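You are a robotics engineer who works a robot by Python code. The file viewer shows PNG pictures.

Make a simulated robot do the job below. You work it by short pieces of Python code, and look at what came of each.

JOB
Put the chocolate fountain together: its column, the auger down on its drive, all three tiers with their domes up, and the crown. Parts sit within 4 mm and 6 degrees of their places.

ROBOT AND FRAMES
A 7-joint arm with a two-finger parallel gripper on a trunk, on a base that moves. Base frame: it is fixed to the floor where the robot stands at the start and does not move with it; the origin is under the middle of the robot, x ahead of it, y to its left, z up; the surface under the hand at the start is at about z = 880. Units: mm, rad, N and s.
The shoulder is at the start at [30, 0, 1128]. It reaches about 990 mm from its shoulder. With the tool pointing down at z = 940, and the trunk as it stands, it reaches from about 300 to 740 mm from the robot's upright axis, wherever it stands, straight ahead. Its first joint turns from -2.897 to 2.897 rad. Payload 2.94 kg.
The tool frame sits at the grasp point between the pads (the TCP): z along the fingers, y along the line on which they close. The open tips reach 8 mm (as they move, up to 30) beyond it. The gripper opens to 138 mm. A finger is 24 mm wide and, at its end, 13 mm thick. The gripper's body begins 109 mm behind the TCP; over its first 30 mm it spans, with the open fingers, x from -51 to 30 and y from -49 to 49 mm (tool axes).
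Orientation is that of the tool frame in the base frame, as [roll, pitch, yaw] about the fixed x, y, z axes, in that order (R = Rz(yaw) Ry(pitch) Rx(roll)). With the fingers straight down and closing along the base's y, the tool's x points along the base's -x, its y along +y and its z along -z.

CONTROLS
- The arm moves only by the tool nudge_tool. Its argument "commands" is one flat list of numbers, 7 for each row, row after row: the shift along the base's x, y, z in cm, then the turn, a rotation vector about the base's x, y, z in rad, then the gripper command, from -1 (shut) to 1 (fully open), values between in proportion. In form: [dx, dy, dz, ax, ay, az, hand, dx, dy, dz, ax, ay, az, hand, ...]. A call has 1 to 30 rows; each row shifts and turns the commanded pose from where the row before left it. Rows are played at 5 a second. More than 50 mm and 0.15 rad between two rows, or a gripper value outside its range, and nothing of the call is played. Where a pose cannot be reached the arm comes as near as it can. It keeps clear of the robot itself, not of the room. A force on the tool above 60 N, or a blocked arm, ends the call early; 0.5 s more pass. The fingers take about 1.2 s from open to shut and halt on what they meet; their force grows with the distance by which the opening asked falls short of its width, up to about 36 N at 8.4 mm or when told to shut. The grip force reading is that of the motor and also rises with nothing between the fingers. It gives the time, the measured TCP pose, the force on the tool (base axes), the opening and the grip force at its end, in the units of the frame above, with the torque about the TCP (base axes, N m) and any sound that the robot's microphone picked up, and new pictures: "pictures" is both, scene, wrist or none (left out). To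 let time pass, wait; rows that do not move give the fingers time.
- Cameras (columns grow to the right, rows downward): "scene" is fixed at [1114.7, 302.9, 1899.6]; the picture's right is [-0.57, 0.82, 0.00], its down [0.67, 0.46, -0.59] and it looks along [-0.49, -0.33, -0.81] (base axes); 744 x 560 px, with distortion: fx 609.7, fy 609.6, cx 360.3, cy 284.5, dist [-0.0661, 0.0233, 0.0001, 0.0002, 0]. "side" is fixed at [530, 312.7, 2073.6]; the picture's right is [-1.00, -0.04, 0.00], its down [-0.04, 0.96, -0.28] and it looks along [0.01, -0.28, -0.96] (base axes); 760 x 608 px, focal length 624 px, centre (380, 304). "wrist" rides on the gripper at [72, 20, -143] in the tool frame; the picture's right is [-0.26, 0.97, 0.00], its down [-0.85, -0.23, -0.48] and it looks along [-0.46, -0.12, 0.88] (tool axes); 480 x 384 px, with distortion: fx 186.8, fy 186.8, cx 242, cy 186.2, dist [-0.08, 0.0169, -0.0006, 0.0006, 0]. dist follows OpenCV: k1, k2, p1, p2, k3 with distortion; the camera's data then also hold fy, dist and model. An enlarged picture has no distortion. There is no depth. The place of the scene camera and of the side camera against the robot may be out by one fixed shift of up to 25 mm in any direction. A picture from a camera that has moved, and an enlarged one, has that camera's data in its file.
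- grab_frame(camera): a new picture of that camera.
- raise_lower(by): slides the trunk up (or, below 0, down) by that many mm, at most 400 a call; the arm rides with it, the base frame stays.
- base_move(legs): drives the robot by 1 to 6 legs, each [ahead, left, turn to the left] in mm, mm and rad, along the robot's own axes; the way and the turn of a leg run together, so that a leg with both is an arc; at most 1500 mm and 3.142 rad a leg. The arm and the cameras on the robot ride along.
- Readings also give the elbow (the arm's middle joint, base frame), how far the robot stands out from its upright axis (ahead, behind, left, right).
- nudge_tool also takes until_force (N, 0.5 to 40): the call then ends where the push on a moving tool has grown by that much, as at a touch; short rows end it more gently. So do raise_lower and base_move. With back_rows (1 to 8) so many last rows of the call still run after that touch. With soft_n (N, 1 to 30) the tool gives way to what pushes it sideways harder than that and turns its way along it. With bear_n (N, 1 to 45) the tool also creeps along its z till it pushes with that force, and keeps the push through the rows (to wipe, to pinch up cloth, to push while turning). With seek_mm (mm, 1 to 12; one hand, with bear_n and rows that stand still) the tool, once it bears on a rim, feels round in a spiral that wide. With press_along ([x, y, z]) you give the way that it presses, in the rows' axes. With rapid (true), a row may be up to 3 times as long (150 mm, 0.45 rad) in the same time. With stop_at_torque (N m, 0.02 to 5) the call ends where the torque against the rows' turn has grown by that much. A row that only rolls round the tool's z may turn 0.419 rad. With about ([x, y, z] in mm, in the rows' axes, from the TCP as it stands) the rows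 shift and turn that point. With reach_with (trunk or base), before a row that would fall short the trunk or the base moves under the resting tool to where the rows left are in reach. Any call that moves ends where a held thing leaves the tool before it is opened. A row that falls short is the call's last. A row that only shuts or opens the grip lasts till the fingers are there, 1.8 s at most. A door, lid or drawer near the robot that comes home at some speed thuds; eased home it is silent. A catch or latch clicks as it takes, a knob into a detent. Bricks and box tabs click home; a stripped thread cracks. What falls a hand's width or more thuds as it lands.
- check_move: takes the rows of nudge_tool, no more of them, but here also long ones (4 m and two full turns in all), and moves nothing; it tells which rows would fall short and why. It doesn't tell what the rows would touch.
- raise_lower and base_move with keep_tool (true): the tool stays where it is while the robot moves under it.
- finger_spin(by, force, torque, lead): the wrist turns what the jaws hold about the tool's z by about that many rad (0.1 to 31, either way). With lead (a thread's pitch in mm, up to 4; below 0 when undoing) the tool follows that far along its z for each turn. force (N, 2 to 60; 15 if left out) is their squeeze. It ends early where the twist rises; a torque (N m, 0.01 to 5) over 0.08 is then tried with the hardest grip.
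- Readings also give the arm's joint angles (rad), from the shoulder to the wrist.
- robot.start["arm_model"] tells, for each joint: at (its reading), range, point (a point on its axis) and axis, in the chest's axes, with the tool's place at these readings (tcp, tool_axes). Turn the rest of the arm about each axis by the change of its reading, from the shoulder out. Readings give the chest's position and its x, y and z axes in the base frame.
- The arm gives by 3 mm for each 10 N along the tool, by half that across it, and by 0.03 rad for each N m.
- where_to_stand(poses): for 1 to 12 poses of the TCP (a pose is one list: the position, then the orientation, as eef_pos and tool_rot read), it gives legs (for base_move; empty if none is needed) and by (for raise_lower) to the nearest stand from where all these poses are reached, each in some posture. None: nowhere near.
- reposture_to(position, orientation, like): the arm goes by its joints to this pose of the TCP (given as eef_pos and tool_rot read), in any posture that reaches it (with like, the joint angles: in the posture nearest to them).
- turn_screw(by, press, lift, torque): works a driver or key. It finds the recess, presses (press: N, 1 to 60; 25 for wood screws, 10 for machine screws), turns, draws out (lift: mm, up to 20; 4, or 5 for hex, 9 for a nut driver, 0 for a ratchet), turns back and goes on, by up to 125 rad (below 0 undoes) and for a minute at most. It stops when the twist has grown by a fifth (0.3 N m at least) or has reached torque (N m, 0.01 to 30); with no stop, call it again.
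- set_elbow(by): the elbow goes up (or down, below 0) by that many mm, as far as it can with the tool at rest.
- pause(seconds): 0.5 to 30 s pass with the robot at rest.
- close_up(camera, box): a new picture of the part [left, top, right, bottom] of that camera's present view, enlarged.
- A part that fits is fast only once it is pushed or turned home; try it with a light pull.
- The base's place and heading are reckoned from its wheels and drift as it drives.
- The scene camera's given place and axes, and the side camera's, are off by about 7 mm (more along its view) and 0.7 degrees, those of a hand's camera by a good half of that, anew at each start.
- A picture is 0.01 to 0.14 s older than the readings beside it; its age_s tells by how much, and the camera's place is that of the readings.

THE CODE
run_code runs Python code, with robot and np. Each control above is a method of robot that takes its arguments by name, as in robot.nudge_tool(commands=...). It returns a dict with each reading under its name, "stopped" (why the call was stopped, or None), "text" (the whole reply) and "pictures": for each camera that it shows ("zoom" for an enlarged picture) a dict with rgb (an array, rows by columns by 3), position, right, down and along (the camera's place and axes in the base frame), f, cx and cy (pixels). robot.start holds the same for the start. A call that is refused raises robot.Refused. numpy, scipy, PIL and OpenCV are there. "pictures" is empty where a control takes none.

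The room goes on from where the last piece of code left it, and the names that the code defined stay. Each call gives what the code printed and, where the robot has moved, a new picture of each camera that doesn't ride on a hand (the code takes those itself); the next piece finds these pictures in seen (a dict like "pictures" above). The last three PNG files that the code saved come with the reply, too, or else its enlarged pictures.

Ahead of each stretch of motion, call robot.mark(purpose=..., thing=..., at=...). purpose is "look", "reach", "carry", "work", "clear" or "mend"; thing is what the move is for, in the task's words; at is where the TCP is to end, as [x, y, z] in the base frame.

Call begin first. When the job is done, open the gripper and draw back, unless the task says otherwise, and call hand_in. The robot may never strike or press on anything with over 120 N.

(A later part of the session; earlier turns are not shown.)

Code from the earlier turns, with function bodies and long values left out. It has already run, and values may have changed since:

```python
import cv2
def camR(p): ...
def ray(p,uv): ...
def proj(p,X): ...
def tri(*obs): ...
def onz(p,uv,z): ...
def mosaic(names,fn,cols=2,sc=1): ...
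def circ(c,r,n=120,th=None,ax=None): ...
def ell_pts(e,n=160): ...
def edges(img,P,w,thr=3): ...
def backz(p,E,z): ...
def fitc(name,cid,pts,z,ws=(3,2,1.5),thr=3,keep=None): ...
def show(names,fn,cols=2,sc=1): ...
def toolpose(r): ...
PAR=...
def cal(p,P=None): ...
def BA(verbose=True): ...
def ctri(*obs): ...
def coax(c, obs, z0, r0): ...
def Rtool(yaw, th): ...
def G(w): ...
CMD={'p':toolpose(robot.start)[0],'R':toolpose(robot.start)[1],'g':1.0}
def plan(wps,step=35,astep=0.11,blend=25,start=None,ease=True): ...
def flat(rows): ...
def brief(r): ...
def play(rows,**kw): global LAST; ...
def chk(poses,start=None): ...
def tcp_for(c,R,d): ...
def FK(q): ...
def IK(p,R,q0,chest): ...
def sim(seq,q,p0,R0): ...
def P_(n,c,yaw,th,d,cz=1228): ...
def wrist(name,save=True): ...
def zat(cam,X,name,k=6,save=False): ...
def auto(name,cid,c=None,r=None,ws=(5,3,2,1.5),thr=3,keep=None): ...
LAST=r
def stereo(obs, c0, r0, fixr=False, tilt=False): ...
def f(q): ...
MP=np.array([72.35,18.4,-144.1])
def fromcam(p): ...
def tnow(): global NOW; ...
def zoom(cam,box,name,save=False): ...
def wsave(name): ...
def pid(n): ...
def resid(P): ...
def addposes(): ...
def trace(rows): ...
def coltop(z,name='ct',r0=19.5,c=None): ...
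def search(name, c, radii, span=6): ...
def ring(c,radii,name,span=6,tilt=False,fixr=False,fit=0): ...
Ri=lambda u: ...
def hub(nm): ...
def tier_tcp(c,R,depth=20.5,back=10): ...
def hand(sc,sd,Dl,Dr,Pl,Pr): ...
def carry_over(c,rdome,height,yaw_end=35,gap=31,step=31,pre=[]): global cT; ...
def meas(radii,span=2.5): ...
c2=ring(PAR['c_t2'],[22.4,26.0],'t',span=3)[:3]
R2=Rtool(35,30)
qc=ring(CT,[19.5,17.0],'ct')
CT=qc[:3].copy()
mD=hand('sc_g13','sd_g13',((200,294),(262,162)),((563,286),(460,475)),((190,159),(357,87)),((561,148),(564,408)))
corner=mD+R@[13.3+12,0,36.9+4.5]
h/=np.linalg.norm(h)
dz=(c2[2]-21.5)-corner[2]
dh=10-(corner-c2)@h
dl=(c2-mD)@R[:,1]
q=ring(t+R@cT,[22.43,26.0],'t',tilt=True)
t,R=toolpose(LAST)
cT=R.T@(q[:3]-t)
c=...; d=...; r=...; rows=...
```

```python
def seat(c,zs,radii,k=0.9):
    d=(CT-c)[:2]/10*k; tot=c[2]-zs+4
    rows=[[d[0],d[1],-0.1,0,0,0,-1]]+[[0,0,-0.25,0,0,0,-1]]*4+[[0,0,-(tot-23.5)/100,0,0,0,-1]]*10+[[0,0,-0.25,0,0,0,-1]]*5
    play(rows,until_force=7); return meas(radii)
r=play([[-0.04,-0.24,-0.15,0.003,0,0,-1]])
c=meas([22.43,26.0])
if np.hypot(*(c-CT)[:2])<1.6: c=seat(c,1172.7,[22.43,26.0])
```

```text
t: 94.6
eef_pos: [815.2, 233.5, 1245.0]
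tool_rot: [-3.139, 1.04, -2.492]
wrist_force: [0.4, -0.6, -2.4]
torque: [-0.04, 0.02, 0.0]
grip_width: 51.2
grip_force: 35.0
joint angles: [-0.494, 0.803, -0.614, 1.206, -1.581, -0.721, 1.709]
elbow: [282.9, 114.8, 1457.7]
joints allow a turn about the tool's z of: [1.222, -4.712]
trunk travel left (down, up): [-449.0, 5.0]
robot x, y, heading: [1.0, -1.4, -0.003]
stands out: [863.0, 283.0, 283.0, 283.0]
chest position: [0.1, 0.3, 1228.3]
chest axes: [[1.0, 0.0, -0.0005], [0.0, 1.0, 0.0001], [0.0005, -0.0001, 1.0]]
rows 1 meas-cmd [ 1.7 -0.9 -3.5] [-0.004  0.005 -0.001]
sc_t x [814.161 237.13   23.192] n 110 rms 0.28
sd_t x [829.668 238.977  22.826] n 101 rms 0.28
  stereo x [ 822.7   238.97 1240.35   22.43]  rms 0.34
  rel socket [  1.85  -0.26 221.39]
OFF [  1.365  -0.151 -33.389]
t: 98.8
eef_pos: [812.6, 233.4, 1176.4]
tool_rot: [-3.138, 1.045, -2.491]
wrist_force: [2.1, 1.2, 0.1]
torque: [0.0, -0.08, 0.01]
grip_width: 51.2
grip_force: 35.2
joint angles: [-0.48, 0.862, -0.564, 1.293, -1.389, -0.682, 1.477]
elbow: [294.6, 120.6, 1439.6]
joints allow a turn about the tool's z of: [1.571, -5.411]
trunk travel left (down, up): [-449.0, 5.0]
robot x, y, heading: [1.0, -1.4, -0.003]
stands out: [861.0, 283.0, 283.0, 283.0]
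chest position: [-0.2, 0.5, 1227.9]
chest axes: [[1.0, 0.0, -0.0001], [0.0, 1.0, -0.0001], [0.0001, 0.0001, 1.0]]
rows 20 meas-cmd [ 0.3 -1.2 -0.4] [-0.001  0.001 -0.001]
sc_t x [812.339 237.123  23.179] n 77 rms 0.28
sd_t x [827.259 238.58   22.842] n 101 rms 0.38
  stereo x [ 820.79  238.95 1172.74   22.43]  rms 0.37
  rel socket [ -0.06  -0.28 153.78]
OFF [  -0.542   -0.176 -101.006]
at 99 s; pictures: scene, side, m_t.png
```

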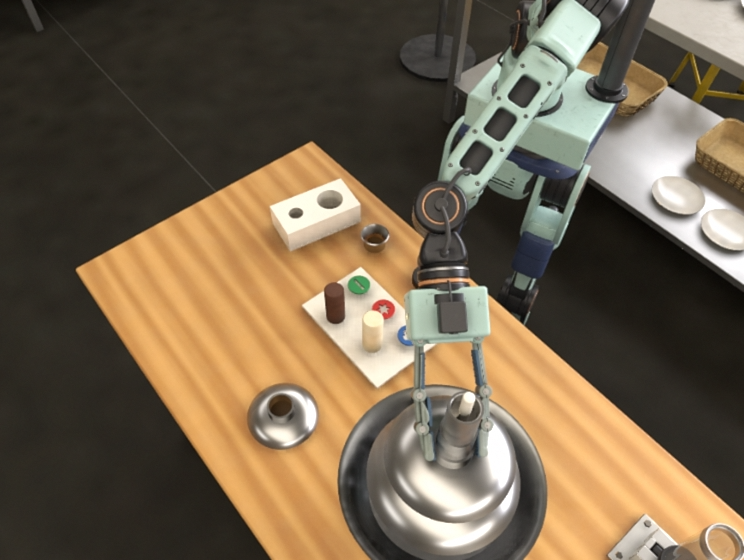

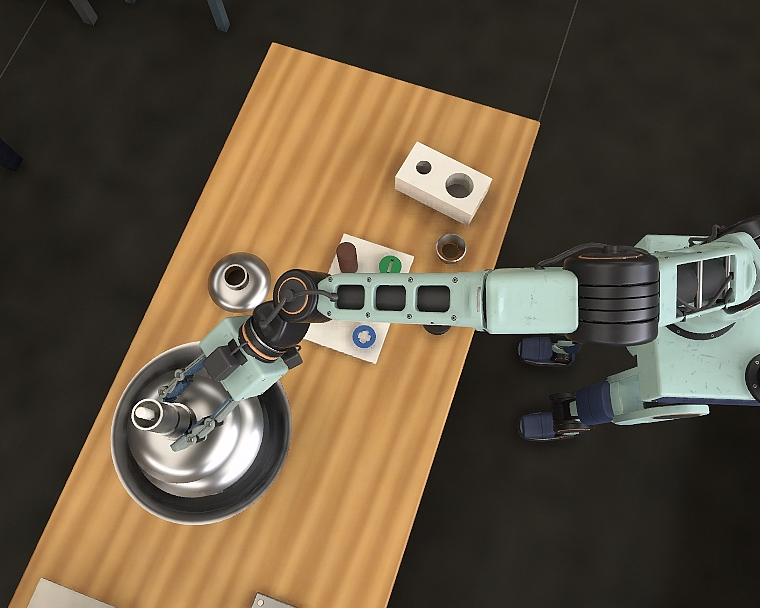

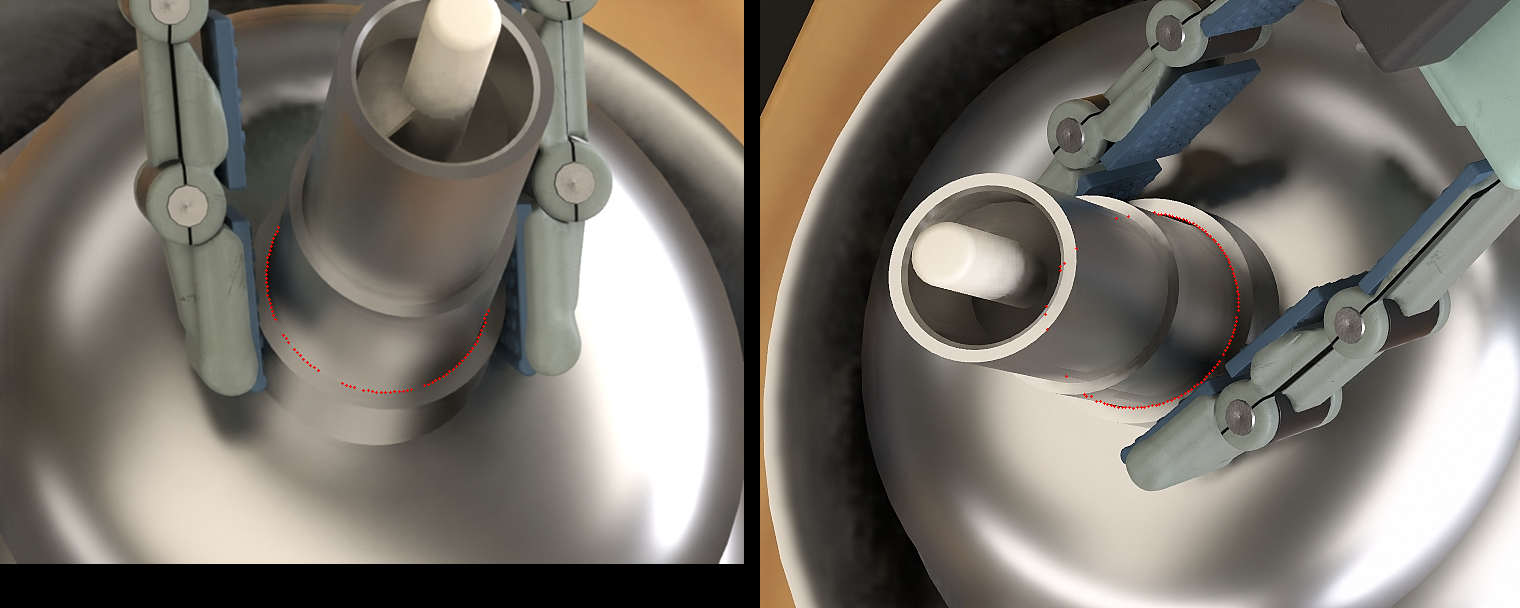

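```python
print('brown roll',ctri(('sc_l3',(149,103)),('sd_l3',(370,67))))
c3=PAR['c_t3'].copy()
R3=Rtool(37,30); p3=tier_tcp(c3,R3,depth=21.5)
pb=CMD['p']-CMD['R'][:,2]*62
robot.mark(purpose='clear',thing='middle tier',at=[float(x) for x in pb])
r=play([[0,0,0.2,0,0,0,G(63)],[0,0,0.15,0,0,0,G(75)],[0,0,0,0,0,0,G(75)]])
rows=plan([(pb,None,None),(np.array([792,-45,1100.]),R3,None),(p3+[-14,-10,55],R3,None),(p3+[0,0,3],R3,None)],step=38,blend=30)
ck=robot.check_move(commands=flat(rows))['text']; print(len(rows),ck); assert ck.startswith('every')
robot.mark(purpose='reach',thing='small tier',at=[float(x) for x in p3])
r=play(rows)
t,R=toolpose(LAST); t_,_=tnow(); print('to go',p3-t,p3-t_)
q2=ring([*CT[:2],1172.7],[22.43,26.0],'t',span=2.5,fixr=True); qc=ring(CT,[19.5,17.0],'ct')
zat('scene',c3+[-15,-10,10],'sc_g14'); zat('side',c3+[-15,-10,10],'sd_g14'); mosaic(['sc_g14','sd_g14'],'m1.png'); zoom('wrist',[160,110,330,230],'w14'); mosaic(['w14'],'m2.png',1,2)
```

```text
brown roll (array([606.3, -95.1, 978.1]), [1.0, 1.0])
t: 99.8
eef_pos: [810.9, 233.6, 1179.7]
tool_rot: [-3.138, 1.045, -2.492]
wrist_force: [0.8, 0.0, 0.6]
torque: [-0.02, 0.0, 0.01]
grip_width: 75.3
grip_force: 0.1
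joint angles: [-0.482, 0.855, -0.564, 1.3, -1.393, -0.682, 1.477]
elbow: [296.8, 117.3, 1440.8]
joints allow a turn about the tool's z of: [1.396, -5.411]
trunk travel left (down, up): [-449.0, 5.0]
robot x, y, heading: [1.0, -1.4, -0.003]
stands out: [865.0, 283.0, 292.0, 283.0]
chest position: [-0.4, 0.4, 1227.9]
chest axes: [[1.0, 0.0, 0.0001], [0.0, 1.0, 0.0], [-0.0001, 0.0, 1.0]]
rows 3 meas-cmd [-1.4 -1.  -0.6] [-0.001  0.001 -0.002]
16 every row is in reach
t: 103.3
eef_pos: [816.2, -65.6, 926.1]
tool_rot: [-3.14, 1.045, -2.49]
wrist_force: [0.4, -0.9, -0.9]
torque: [0.03, 0.0, -0.02]
grip_width: 75.3
grip_force: 0.1
joint angles: [0.103, 1.386, -0.485, 1.009, -1.206, -1.042, 1.028]
elbow: [383.9, -50.2, 1260.3]
joints allow a turn about the tool's z of: [1.92, -4.538]
trunk travel left (down, up): [-449.0, 5.0]
robot x, y, heading: [1.0, -1.4, -0.003]
stands out: [870.0, 283.0, 283.0, 283.0]
chest position: [-0.0, -0.2, 1229.5]
chest axes: [[1.0, 0.0, -0.0002], [0.0, 1.0, 0.0], [0.0002, 0.0, 1.0]]
rows 16 meas-cmd [ 0.5 -0.9 -2.9] [-0.002  0.001  0.004]
to go [-0.532  0.896 -0.117] [-1.167  0.599 -0.795]
sc_t x [812.569 237.211  23.122] n 73 rms 0.32
sd_t x [827.141 238.618  22.843] n 96 rms 0.43
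  stereo x [ 820.8   238.97 1172.69   22.43]  rms 0.39
  rel socket [ -0.05  -0.25 153.74]
sc_ct x [812.082 237.093  20.214] n 120 rms 0.20
sd_ct x [828.842 239.218  19.863] n 160 rms 0.18
  stereo x [ 821.31  239.12 1273.66   19.48]  rms 0.27
  rel socket [  0.46  -0.1  254.7 ]
at 103 s; pictures: scene, side, m_ct.png, m1.png, m2.png
```

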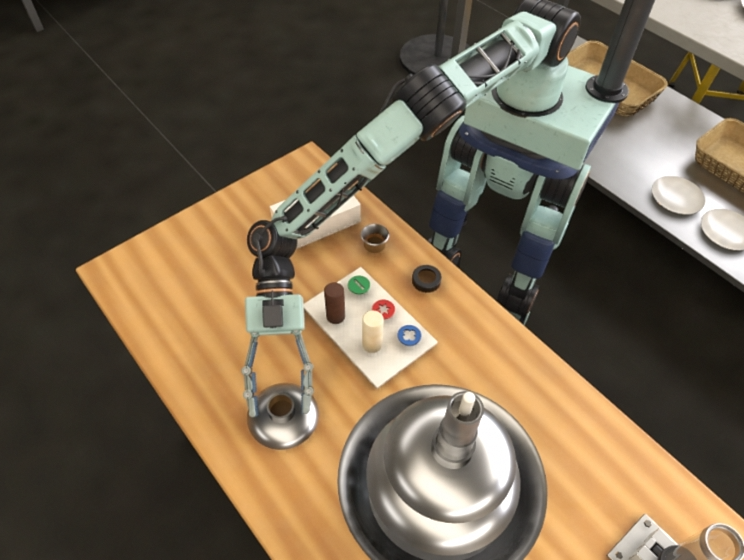

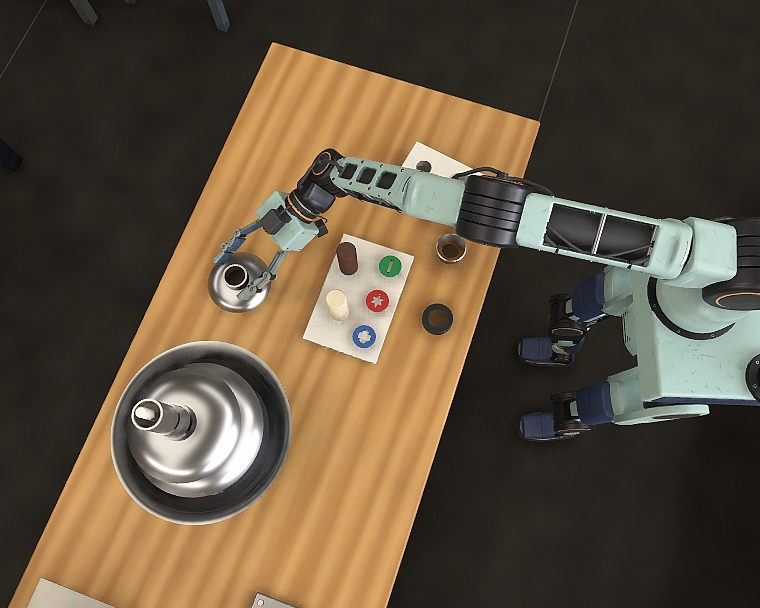

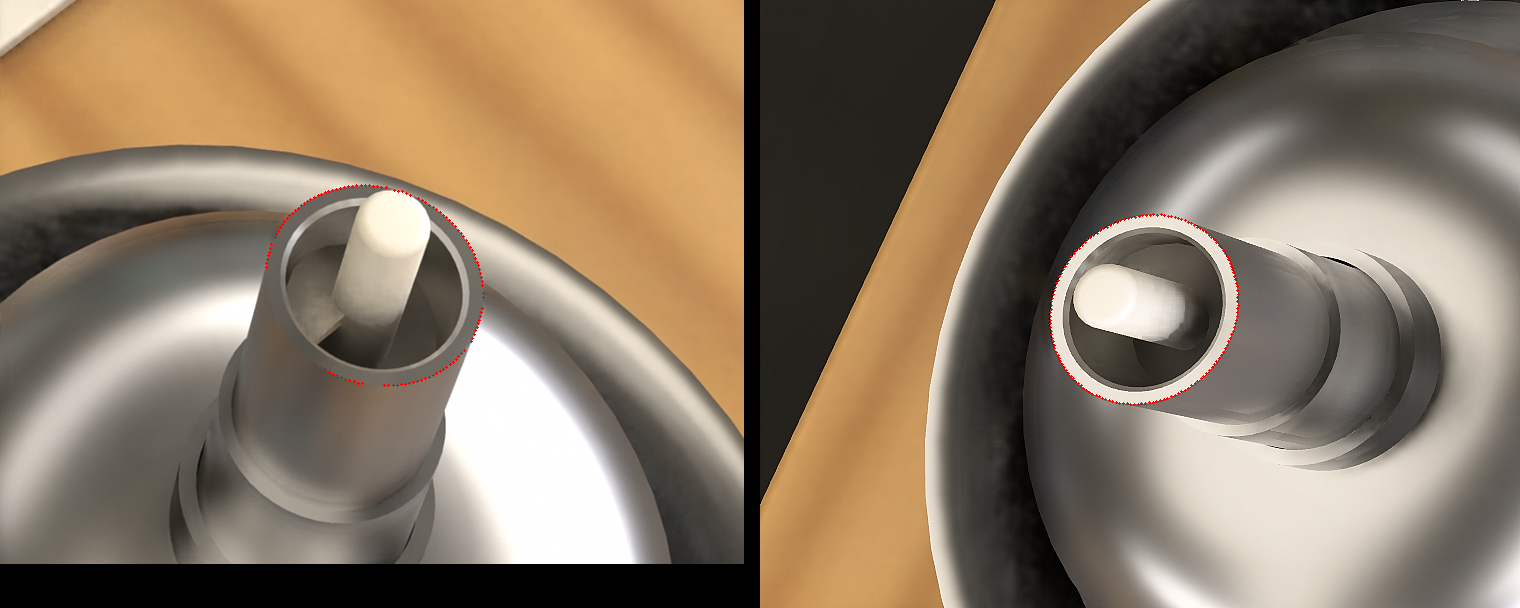

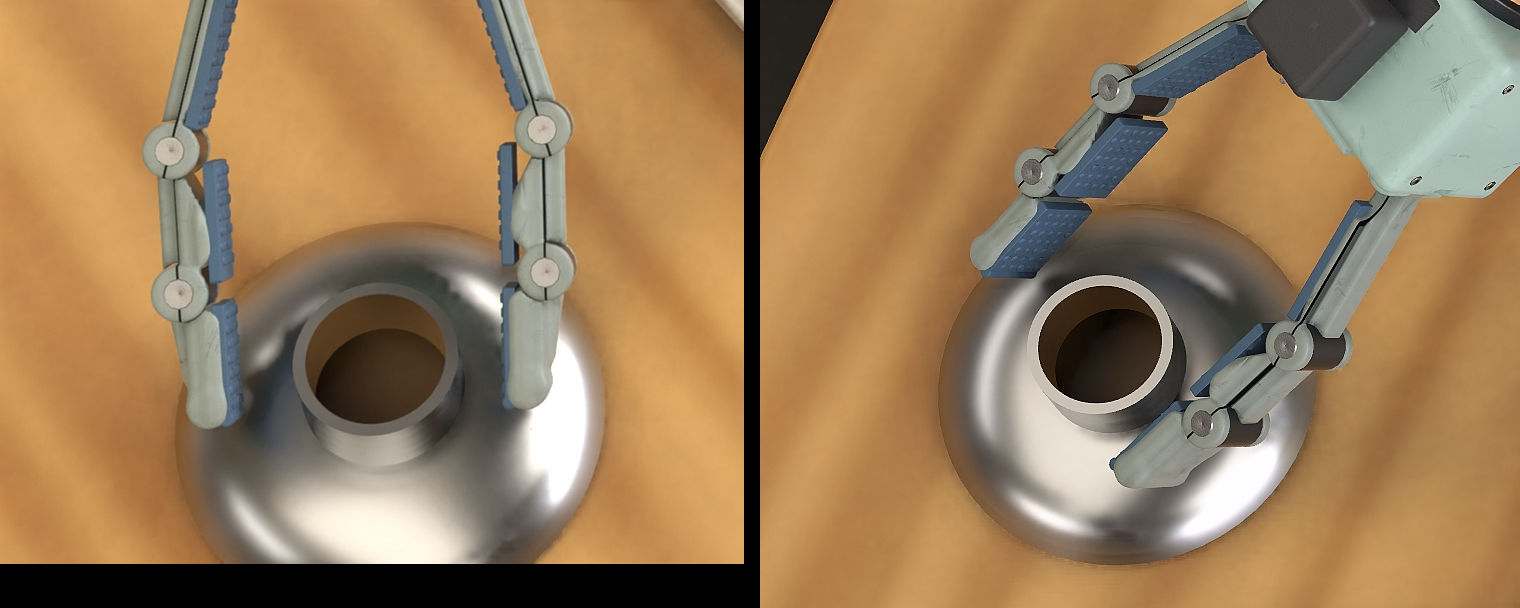

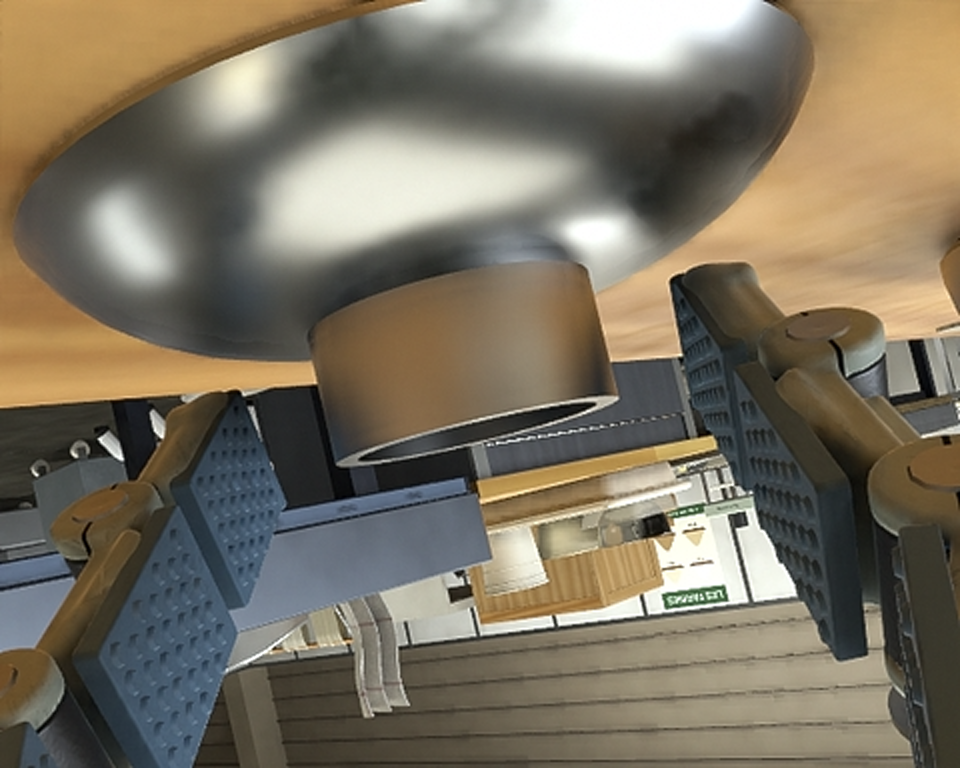

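```python
CT=qc[:3].copy()
mD=hand('sc_g14','sd_g14',((178,294),(272,173)),((545,272),(441,423)),((169,151),(348,88)),((541,129),(525,346)))
t,R=toolpose(LAST); corner=mD+R@[13.3+12,0,36.9+4]; h=R[:,2]*[1,1,0]; h/=np.linalg.norm(h)
dz=(c3[2]-21.5)-corner[2]; dh=10-(corner-c3)@h; dl=(c3-mD)@R[:,1]; print(dz,dh,dl)
d=(h*dh*0.5+R[:,1]*dl+[0,0,dz])/10; assert np.linalg.norm(d)<0.4
r=play([[*d,0,0,0,G(63)],[0,0,0,0,0,0,-1]])
tnow(); zoom('wrist',[160,110,330,230],'wa'); tg=toolpose(LAST)[0]
assert 44<r['grip_width']<49
robot.mark(purpose='carry',thing='small tier',at=[float(x) for x in tier_tcp([*CT[:2],1237.7],R3)])
r=play(plan([(CMD['p']+[0,0,55],None,None)],step=16))
t,R=tnow(); zoom('wrist',[160,110,330,230],'wb')
q=ring(c3+[0,0,55],[19.93,23.5],'t',tilt=True)
slip=(q[2]-c3[2])-(toolpose(LAST)[0][2]-tg[2]); print('slip',slip)
if abs(slip)<2.5 and np.abs(q[4:]).max()<0.03:
    rows=carry_over(q[:3],63,42,yaw_end=37,gap=34,step=27,pre=[(np.array([822,-35,1090.]),0.4)])
    r=play(rows)
    t,R=toolpose(LAST); tnow(); zoom('wrist',[160,110,330,230],'wc'); mosaic(['wa','wb','wc'],'m2.png',3)
    q=ring(t+R@cT,[19.93,23.5],'t',tilt=True); print(q[:3]-CT)
```

```text
[[0.3, 0.3], [0.0, 0.0], [0.1, 0.1], [0.2, 0.2]]
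D mid in tool [-14.03   -0.431 -12.284] P mid [-13.85   -0.414 -52.242]
-0.8989764284197008 0.13812835797465084 1.428380104670815
t: 104.5
eef_pos: [815.7, -65.3, 926.4]
tool_rot: [-3.139, 1.046, -2.492]
wrist_force: [-0.2, -0.5, 0.0]
torque: [-0.03, -0.01, -0.02]
grip_width: 46.0
grip_force: 35.7
joint angles: [0.101, 1.386, -0.483, 1.012, -1.203, -1.04, 1.025]
elbow: [386.7, -53.6, 1265.9]
joints allow a turn about the tool's z of: [1.92, -4.538]
trunk travel left (down, up): [-449.0, 5.0]
robot x, y, heading: [1.0, -1.4, -0.003]
stands out: [862.0, 283.0, 283.0, 283.0]
chest position: [-0.1, -0.2, 1229.5]
chest axes: [[1.0, 0.0, 0.0], [0.0, 1.0, 0.0], [0.0, 0.0, 1.0]]
rows 2 meas-cmd [ 0.8 -1.8 -1.7] [-0.002  0.     0.002]
t: 106.2
eef_pos: [814.1, -64.3, 981.5]
tool_rot: [-3.14, 1.044, -2.491]
wrist_force: [0.6, 0.0, -1.5]
torque: [0.0, -0.01, 0.0]
grip_width: 46.0
grip_force: 35.9
joint angles: [0.079, 1.269, -0.506, 1.094, -1.25, -1.059, 1.072]
elbow: [378.1, -43.9, 1307.5]
joints allow a turn about the tool's z of: [1.92, -4.712]
trunk travel left (down, up): [-449.0, 5.0]
robot x, y, heading: [1.0, -1.4, -0.003]
stands out: [862.0, 283.0, 283.0, 283.0]
chest position: [-0.1, -0.2, 1229.5]
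chest axes: [[1.0, 0.0, 0.0], [0.0, 1.0, 0.0], [0.0, 0.0, 1.0]]
rows 6 meas-cmd [-0.8 -0.8 -1.6] [-0.003  0.002  0.003]
sc_t x [821.123 -68.502  20.488] n 160 rms 0.09
sd_t x [827.931 -65.816  20.245] n 154 rms 0.27
  stereo x [822.84 -59.71 977.38  19.94] [0.001 0.002] rms 0.20
  rel socket [   1.99 -298.93  -41.57]
slip -0.3058698077979898
(177 -101) (162 -79) (148 -56) (134 -34) (119 -12) (104 8) (83 18) (57 19) (31 18) (8 13) (0 -5) (0 -23) (0 -32) 24 every row is in reach
t: 111.5
eef_pos: [813.3, 234.6, 1310.5]
tool_rot: [-3.139, 1.039, -2.494]
wrist_force: [-0.2, -0.2, -0.9]
torque: [-0.02, 0.0, -0.03]
grip_width: 46.0
grip_force: 35.5
joint angles: [-0.529, 0.782, -0.733, 1.093, -1.684, -0.81, 1.913]
elbow: [276.4, 118.0, 1465.9]
joints allow a turn about the tool's z of: [1.047, -4.887]
trunk travel left (down, up): [-449.0, 5.0]
robot x, y, heading: [1.0, -1.4, -0.003]
stands out: [860.0, 283.0, 283.0, 283.0]
chest position: [-0.0, -0.2, 1229.8]
chest axes: [[1.0, 0.0, -0.0001], [0.0, 1.0, 0.0], [0.0001, 0.0, 1.0]]
rows 24 meas-cmd [ 0.7  0.1 -1.3] [-0.003  0.004 -0.004]
sc_t x [812.838 238.169  20.751] n 135 rms 0.27
sd_t x [829.565 240.428  20.263] n 158 rms 0.29
  stereo x [ 821.97  240.12 1305.28   19.94] [0.007 0.003] rms 0.19
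  rel socket [  1.12   0.89 286.32]
[ 0.664  0.996 31.624]
at 111 s; pictures: scene, side, m2.png, m_t.png
```

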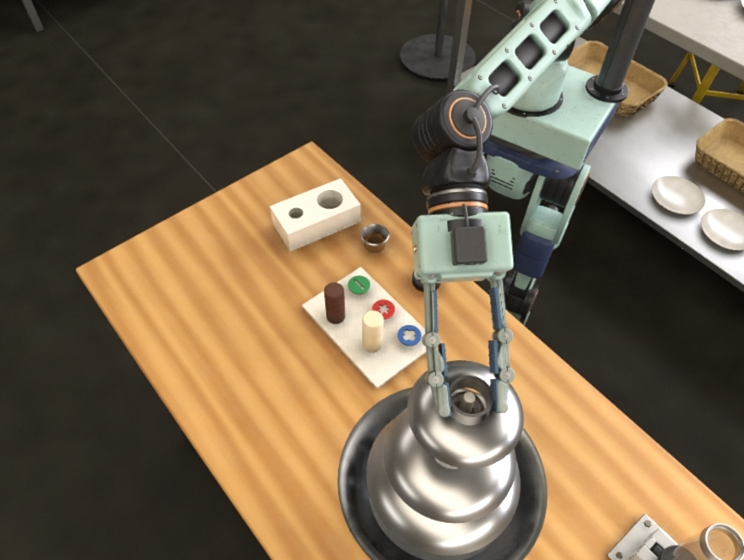

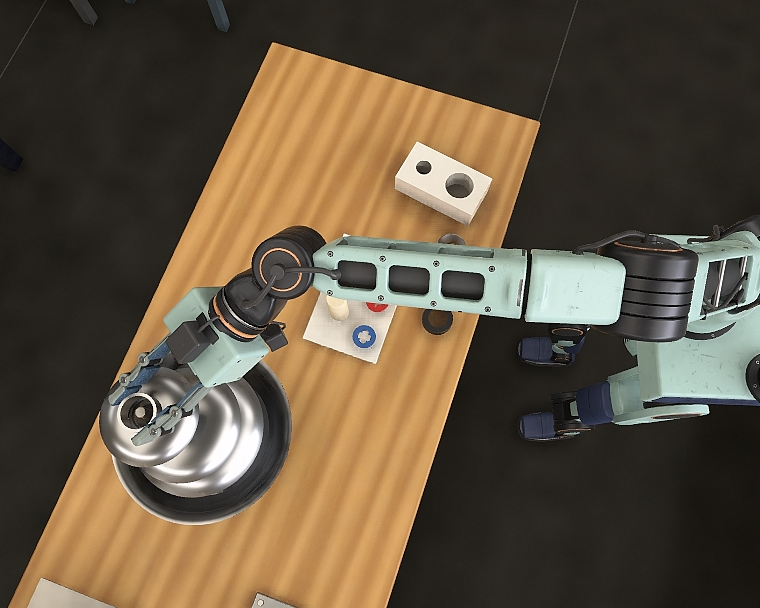

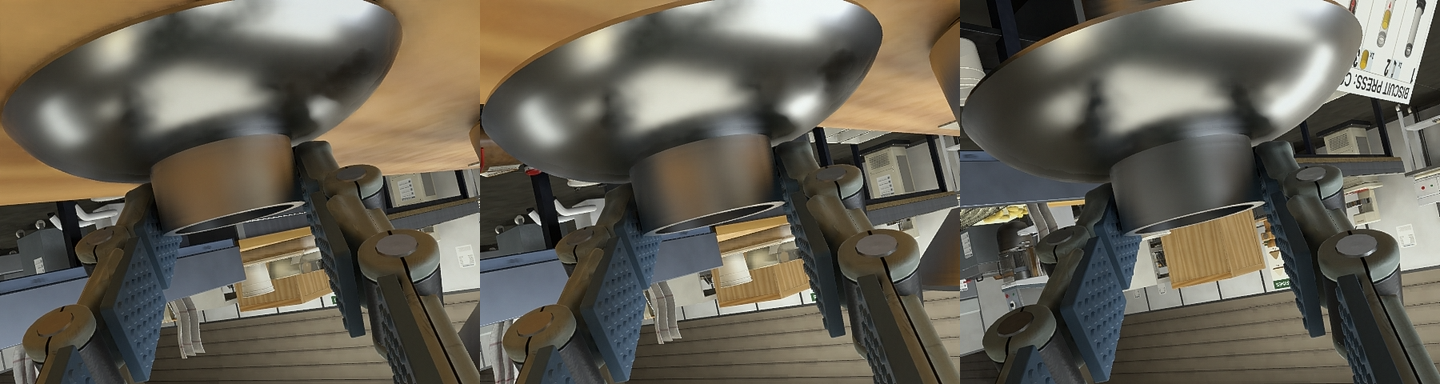

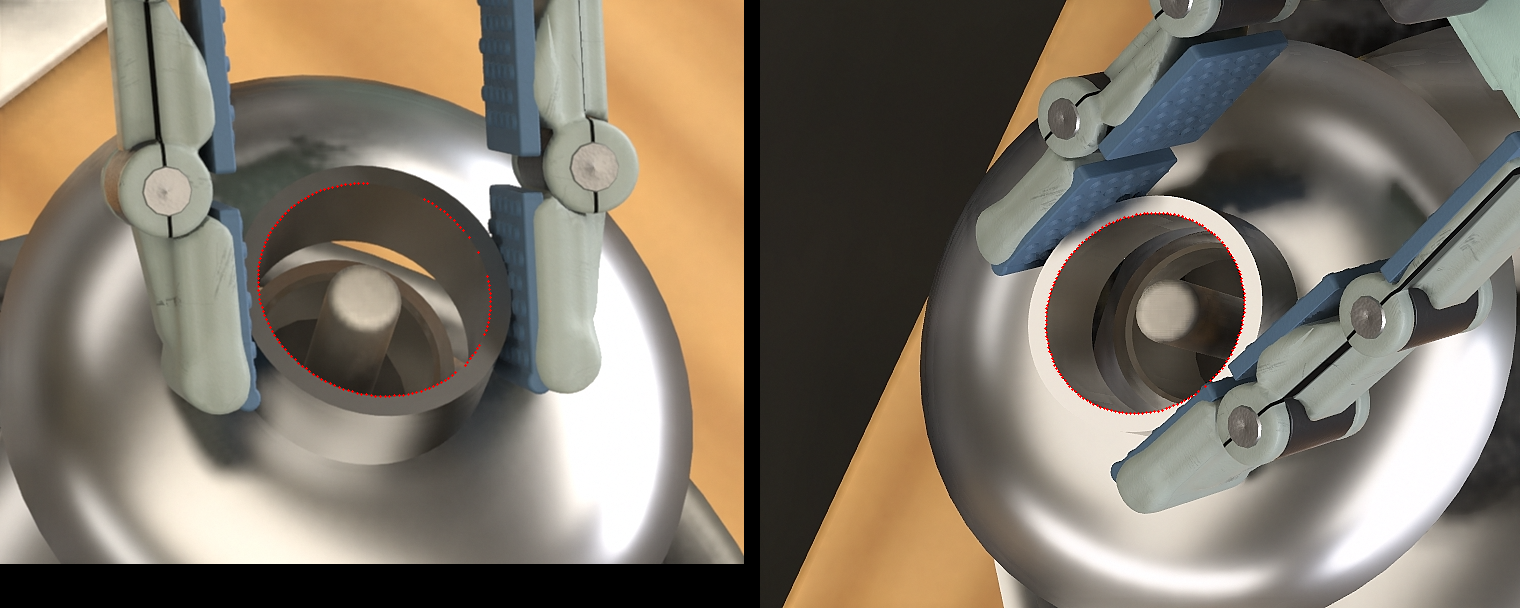

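```python
t,R=toolpose(LAST); cT=R.T@(q[:3]-t)
r=play([[-0.05,-0.09,-0.45,0,-0.003,0,-1]])
c=meas([19.94,23.5])
if np.hypot(*(c-CT)[:2])<1.5: c=seat(c,1237.7,[19.94,23.5])
```

```text
t: 112.1
eef_pos: [813.8, 232.9, 1302.9]
tool_rot: [-3.139, 1.039, -2.494]
wrist_force: [-0.1, -0.1, -2.3]
torque: [0.05, 0.0, -0.03]
grip_width: 46.0
grip_force: 35.7
joint angles: [-0.529, 0.778, -0.726, 1.112, -1.674, -0.805, 1.89]
elbow: [276.4, 118.0, 1465.9]
joints allow a turn about the tool's z of: [1.047, -4.887]
trunk travel left (down, up): [-449.0, 5.0]
robot x, y, heading: [1.0, -1.4, -0.003]
stands out: [859.0, 283.0, 283.0, 283.0]
chest position: [-0.0, -0.1, 1229.8]
chest axes: [[1.0, 0.0, -0.0001], [0.0, 1.0, -0.0001], [0.0001, 0.0001, 1.0]]
rows 1 meas-cmd [ 1.7 -0.7 -4.4] [-0.003  0.007 -0.004]
sc_t x [809.993 235.474  20.893] n 131 rms 0.27
sd_t x [829.967 237.846  20.357] n 157 rms 0.27
  stereo x [ 820.99  237.97 1300.39   19.94]  rms 0.32
  rel socket [  0.14  -1.26 281.44]
OFF [-0.322 -1.156 26.737]
t: 116.4
eef_pos: [812.5, 235.0, 1241.4]
tool_rot: [-3.137, 1.047, -2.492]
wrist_force: [-0.1, -0.6, 2.4]
torque: [0.09, -0.11, 0.02]
grip_width: 46.0
grip_force: 35.9
joint angles: [-0.515, 0.812, -0.648, 1.223, -1.532, -0.73, 1.679]
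elbow: [284.0, 119.0, 1457.3]
joints allow a turn about the tool's z of: [1.222, -4.712]
trunk travel left (down, up): [-449.0, 5.0]
robot x, y, heading: [1.0, -1.4, -0.003]
stands out: [859.0, 283.0, 283.0, 283.0]
chest position: [-0.5, -0.5, 1229.9]
chest axes: [[1.0, 0.0, 0.0004], [0.0, 1.0, 0.0003], [-0.0004, -0.0003, 1.0]]
rows 20 meas-cmd [0.1 0.3 0.8] [ 0.001 -0.    -0.004]
sc_t x [811.381 237.457  20.692] n 70 rms 0.30
sd_t x [828.508 239.32   20.364] n 96 rms 0.38
  stereo x [ 820.89  239.5  1237.63   19.94]  rms 0.41
  rel socket [  0.03   0.27 218.67]
OFF [ -0.423   0.378 -36.024]
at 116 s; pictures: scene, side, m_t.png
```

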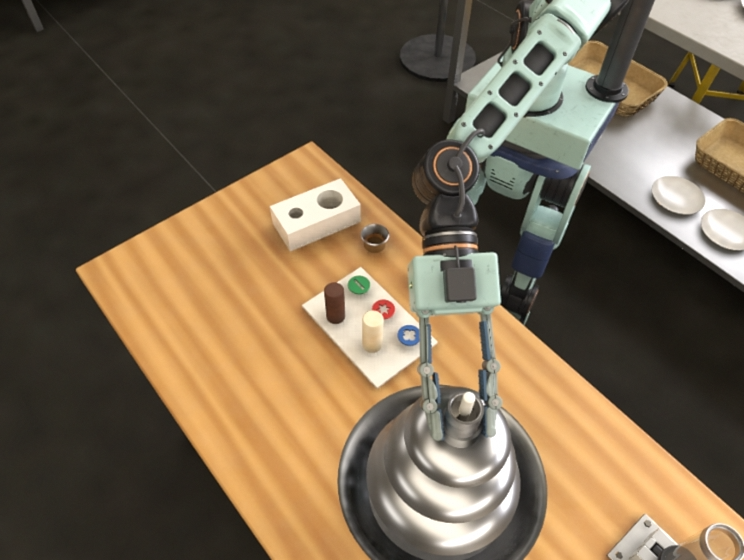

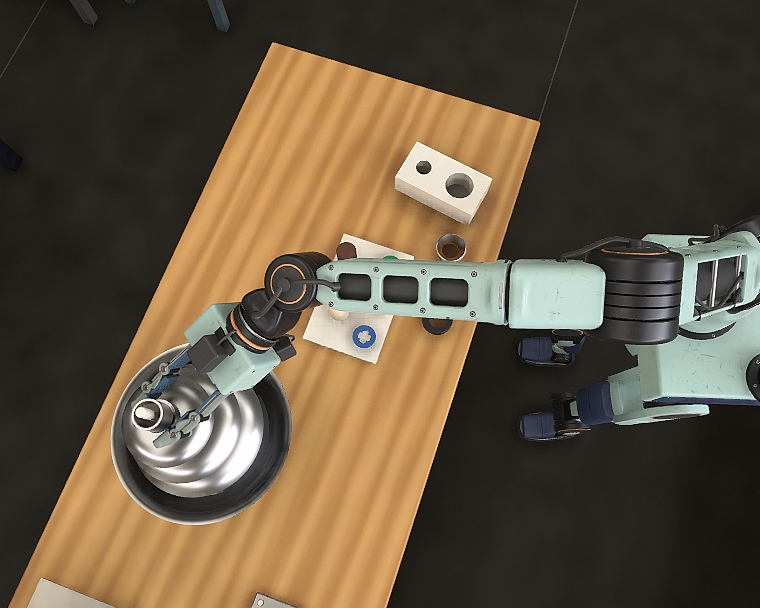

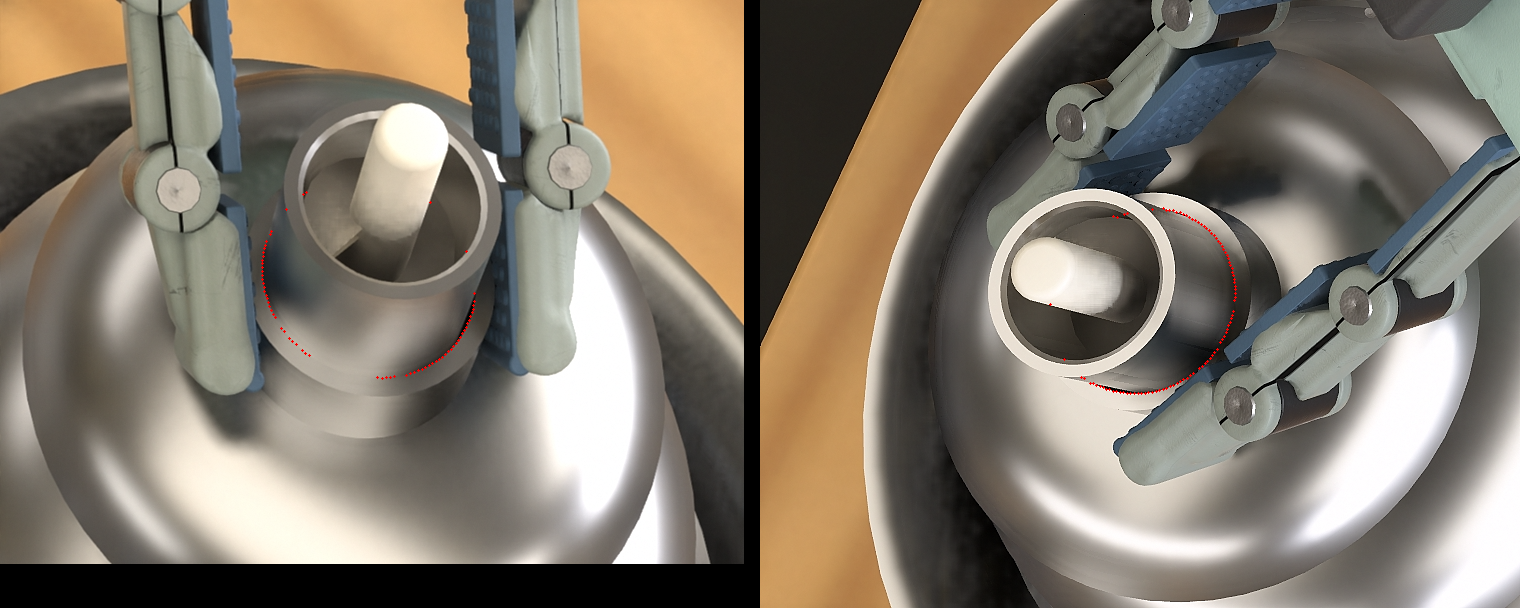

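```python
c4=PAR['c_cr'].copy()
R4=Rtool(45,42); p4=c4-[0,0,0.5]-R4@np.array([3,0,15.])
# clearance of fingers and hand camera over the holder
H=np.array([[521.2,-271.4],[371.3,-194.4],[330.3,-274.6],[480.2,-351.7]],np.float32)
pts=[np.array([13.5,s*y,z]) for s in(-1,1) for y in(37,50,60) for z in np.arange(-110,28,2.)]+[MP+np.array([a,b,c_]) for a in(-22,22) for b in(-22,22) for c_ in(-25,10)]
W=[p4+R4@x for x in pts]; print('lowest over holder',min([w[2] for w in W if cv2.pointPolygonTest(H,(float(w[0]),float(w[1])),True)>-3]+[9999]))
pb=CMD['p']-CMD['R'][:,2]*62
Rf=Rtool(33,42)
chk([(pb,CMD['R']),(p4+[0,0,110],R4),(p4,R4),(p4+[0,0,110],R4),(np.r_[CT[:2],1345]-Rf@np.array([3,0,15.]),Rf),(np.r_[CT[:2],1288]-Rf@np.array([3,0,15.]),Rf)])
rows=plan([(pb,None,G(74)),(p4+[12,12,125],R4,None),(p4+[0,0,2],R4,None)],step=42,blend=45)
for p,R in trace(rows)[3::2]: print((p+R@[12,0,29]).round(),(p+R@MP).round())
```

```text
lowest over holder 944.3634029652382
every row is in reach
[ 745.  178. 1222.] [ 593.   82. 1261.]
[ 691.  128. 1188.] [ 542.   30. 1232.]
[ 637.   78. 1155.] [ 491.  -22. 1204.]
[ 583.   28. 1121.] [ 440.  -74. 1176.]
[ 529.  -22. 1087.] [ 389. -126. 1148.]
[ 474.  -72. 1054.] [ 338. -177. 1119.]
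[ 428. -115. 1012.] [ 295. -222. 1083.]
[ 415. -128.  938.] [ 282. -234. 1009.]
[ 411. -132.  899.] [ 278. -238.  970.]
at 116 s; pictures: scene, side
```

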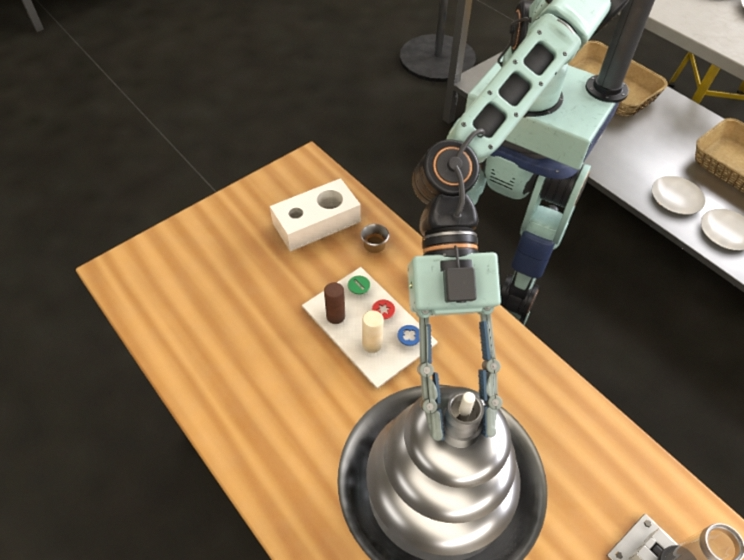

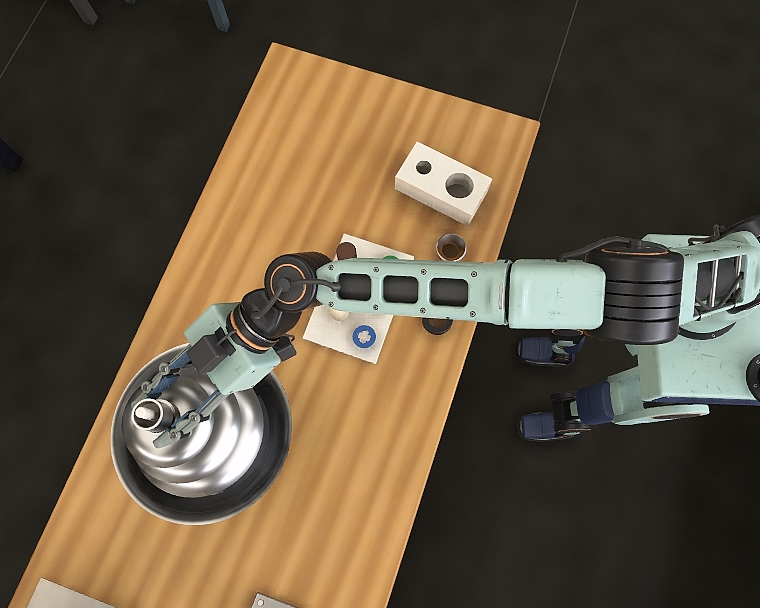

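```python
robot.mark(purpose='clear',thing='small tier',at=[float(x) for x in pb])
r=play([[0,0,0.2,0,0,0,G(58)],[0,0,0.15,0,0,0,G(72)],[0,0,0,0,0,0,G(76)]])
rows=plan([(pb,None,G(76)),(p4+[12,12,125],R4,None),(p4+[0,0,40],R4,None),(p4+[0,0,3],R4,None)],step=42,blend=45)
ck=robot.check_move(commands=flat(rows))['text']; print(len(rows),ck); assert ck.startswith('every')
robot.mark(purpose='reach',thing='crown',at=[float(x) for x in p4])
r=play(rows)
t,R=toolpose(LAST); t_,_=tnow(); print('to go',p4-t,p4-t_,R.T@(c4-t))
q3=ring([*CT[:2],1237.6],[19.94,23.5],'t',span=2.5,fixr=True); qc=ring(CT,[19.5,17.0],'ct')
zat('scene',c4+[-10,-10,10],'sc_g15'); zat('side',c4+[-10,-10,10],'sd_g15'); mosaic(['sc_g15','sd_g15'],'m1.png'); zoom('wrist',[160,110,330,230],'w15'); mosaic(['w15'],'m2.png',1,2)
```

```text
t: 117.3
eef_pos: [811.9, 233.6, 1243.2]
tool_rot: [-3.127, 1.041, -2.481]
wrist_force: [-0.5, 0.8, -0.5]
torque: [0.05, -0.02, 0.03]
grip_width: 75.9
grip_force: 0.0
joint angles: [-0.52, 0.806, -0.654, 1.225, -1.546, -0.73, 1.688]
elbow: [277.9, 118.8, 1460.2]
joints allow a turn about the tool's z of: [1.222, -4.712]
trunk travel left (down, up): [-449.0, 5.0]
robot x, y, heading: [1.0, -1.4, -0.003]
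stands out: [866.0, 283.0, 292.0, 283.0]
chest position: [-0.0, -0.2, 1229.8]
chest axes: [[1.0, 0.0, -0.0001], [0.0, 1.0, 0.0], [0.0001, 0.0, 1.0]]
rows 3 meas-cmd [-0.5 -1.1 -0.9] [-0.007  0.001 -0.001]
20 every row is in reach
t: 121.8
eef_pos: [400.3, -141.7, 928.1]
tool_rot: [-3.133, 0.84, -2.347]
wrist_force: [-0.9, -0.3, 0.1]
torque: [0.0, -0.04, -0.03]
grip_width: 75.9
grip_force: 0.0
joint angles: [0.265, 0.998, -0.689, 2.197, -1.506, -1.398, 0.119]
elbow: [331.5, -103.6, 1403.5]
joints allow a turn about the tool's z of: [2.793, -3.142]
trunk travel left (down, up): [-449.0, 5.0]
robot x, y, heading: [1.0, -1.4, -0.003]
stands out: [457.0, 283.0, 283.0, 345.0]
chest position: [-0.2, -0.2, 1229.1]
chest axes: [[1.0, 0.0, 0.0001], [0.0, 1.0, -0.0001], [-0.0001, 0.0001, 1.0]]
rows 20 meas-cmd [-0.9 -0.6  0.1] [-0.002 -0.006  0.003]
to go [ 0.912  0.584 -3.146] [ 1.162 -0.159 -1.063] [ 4.299 -0.175 17.547]
sc_t x [811.96  237.506  20.653] n 79 rms 0.41
sd_t x [828.038 239.328  20.377] n 95 rms 0.45
  stereo x [ 820.85  239.42 1237.62   19.94]  rms 0.50
  rel socket [ -0.01   0.19 218.66]
sc_ct x [812.051 237.094  20.208] n 138 rms 0.30
sd_ct x [828.866 239.213  19.855] n 160 rms 0.19
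  stereo x [ 821.31  239.12 1273.64   19.47]  rms 0.29
  rel socket [  0.46  -0.1  254.68]
at 122 s; pictures: scene, side, m_ct.png, m1.png, m2.png
```

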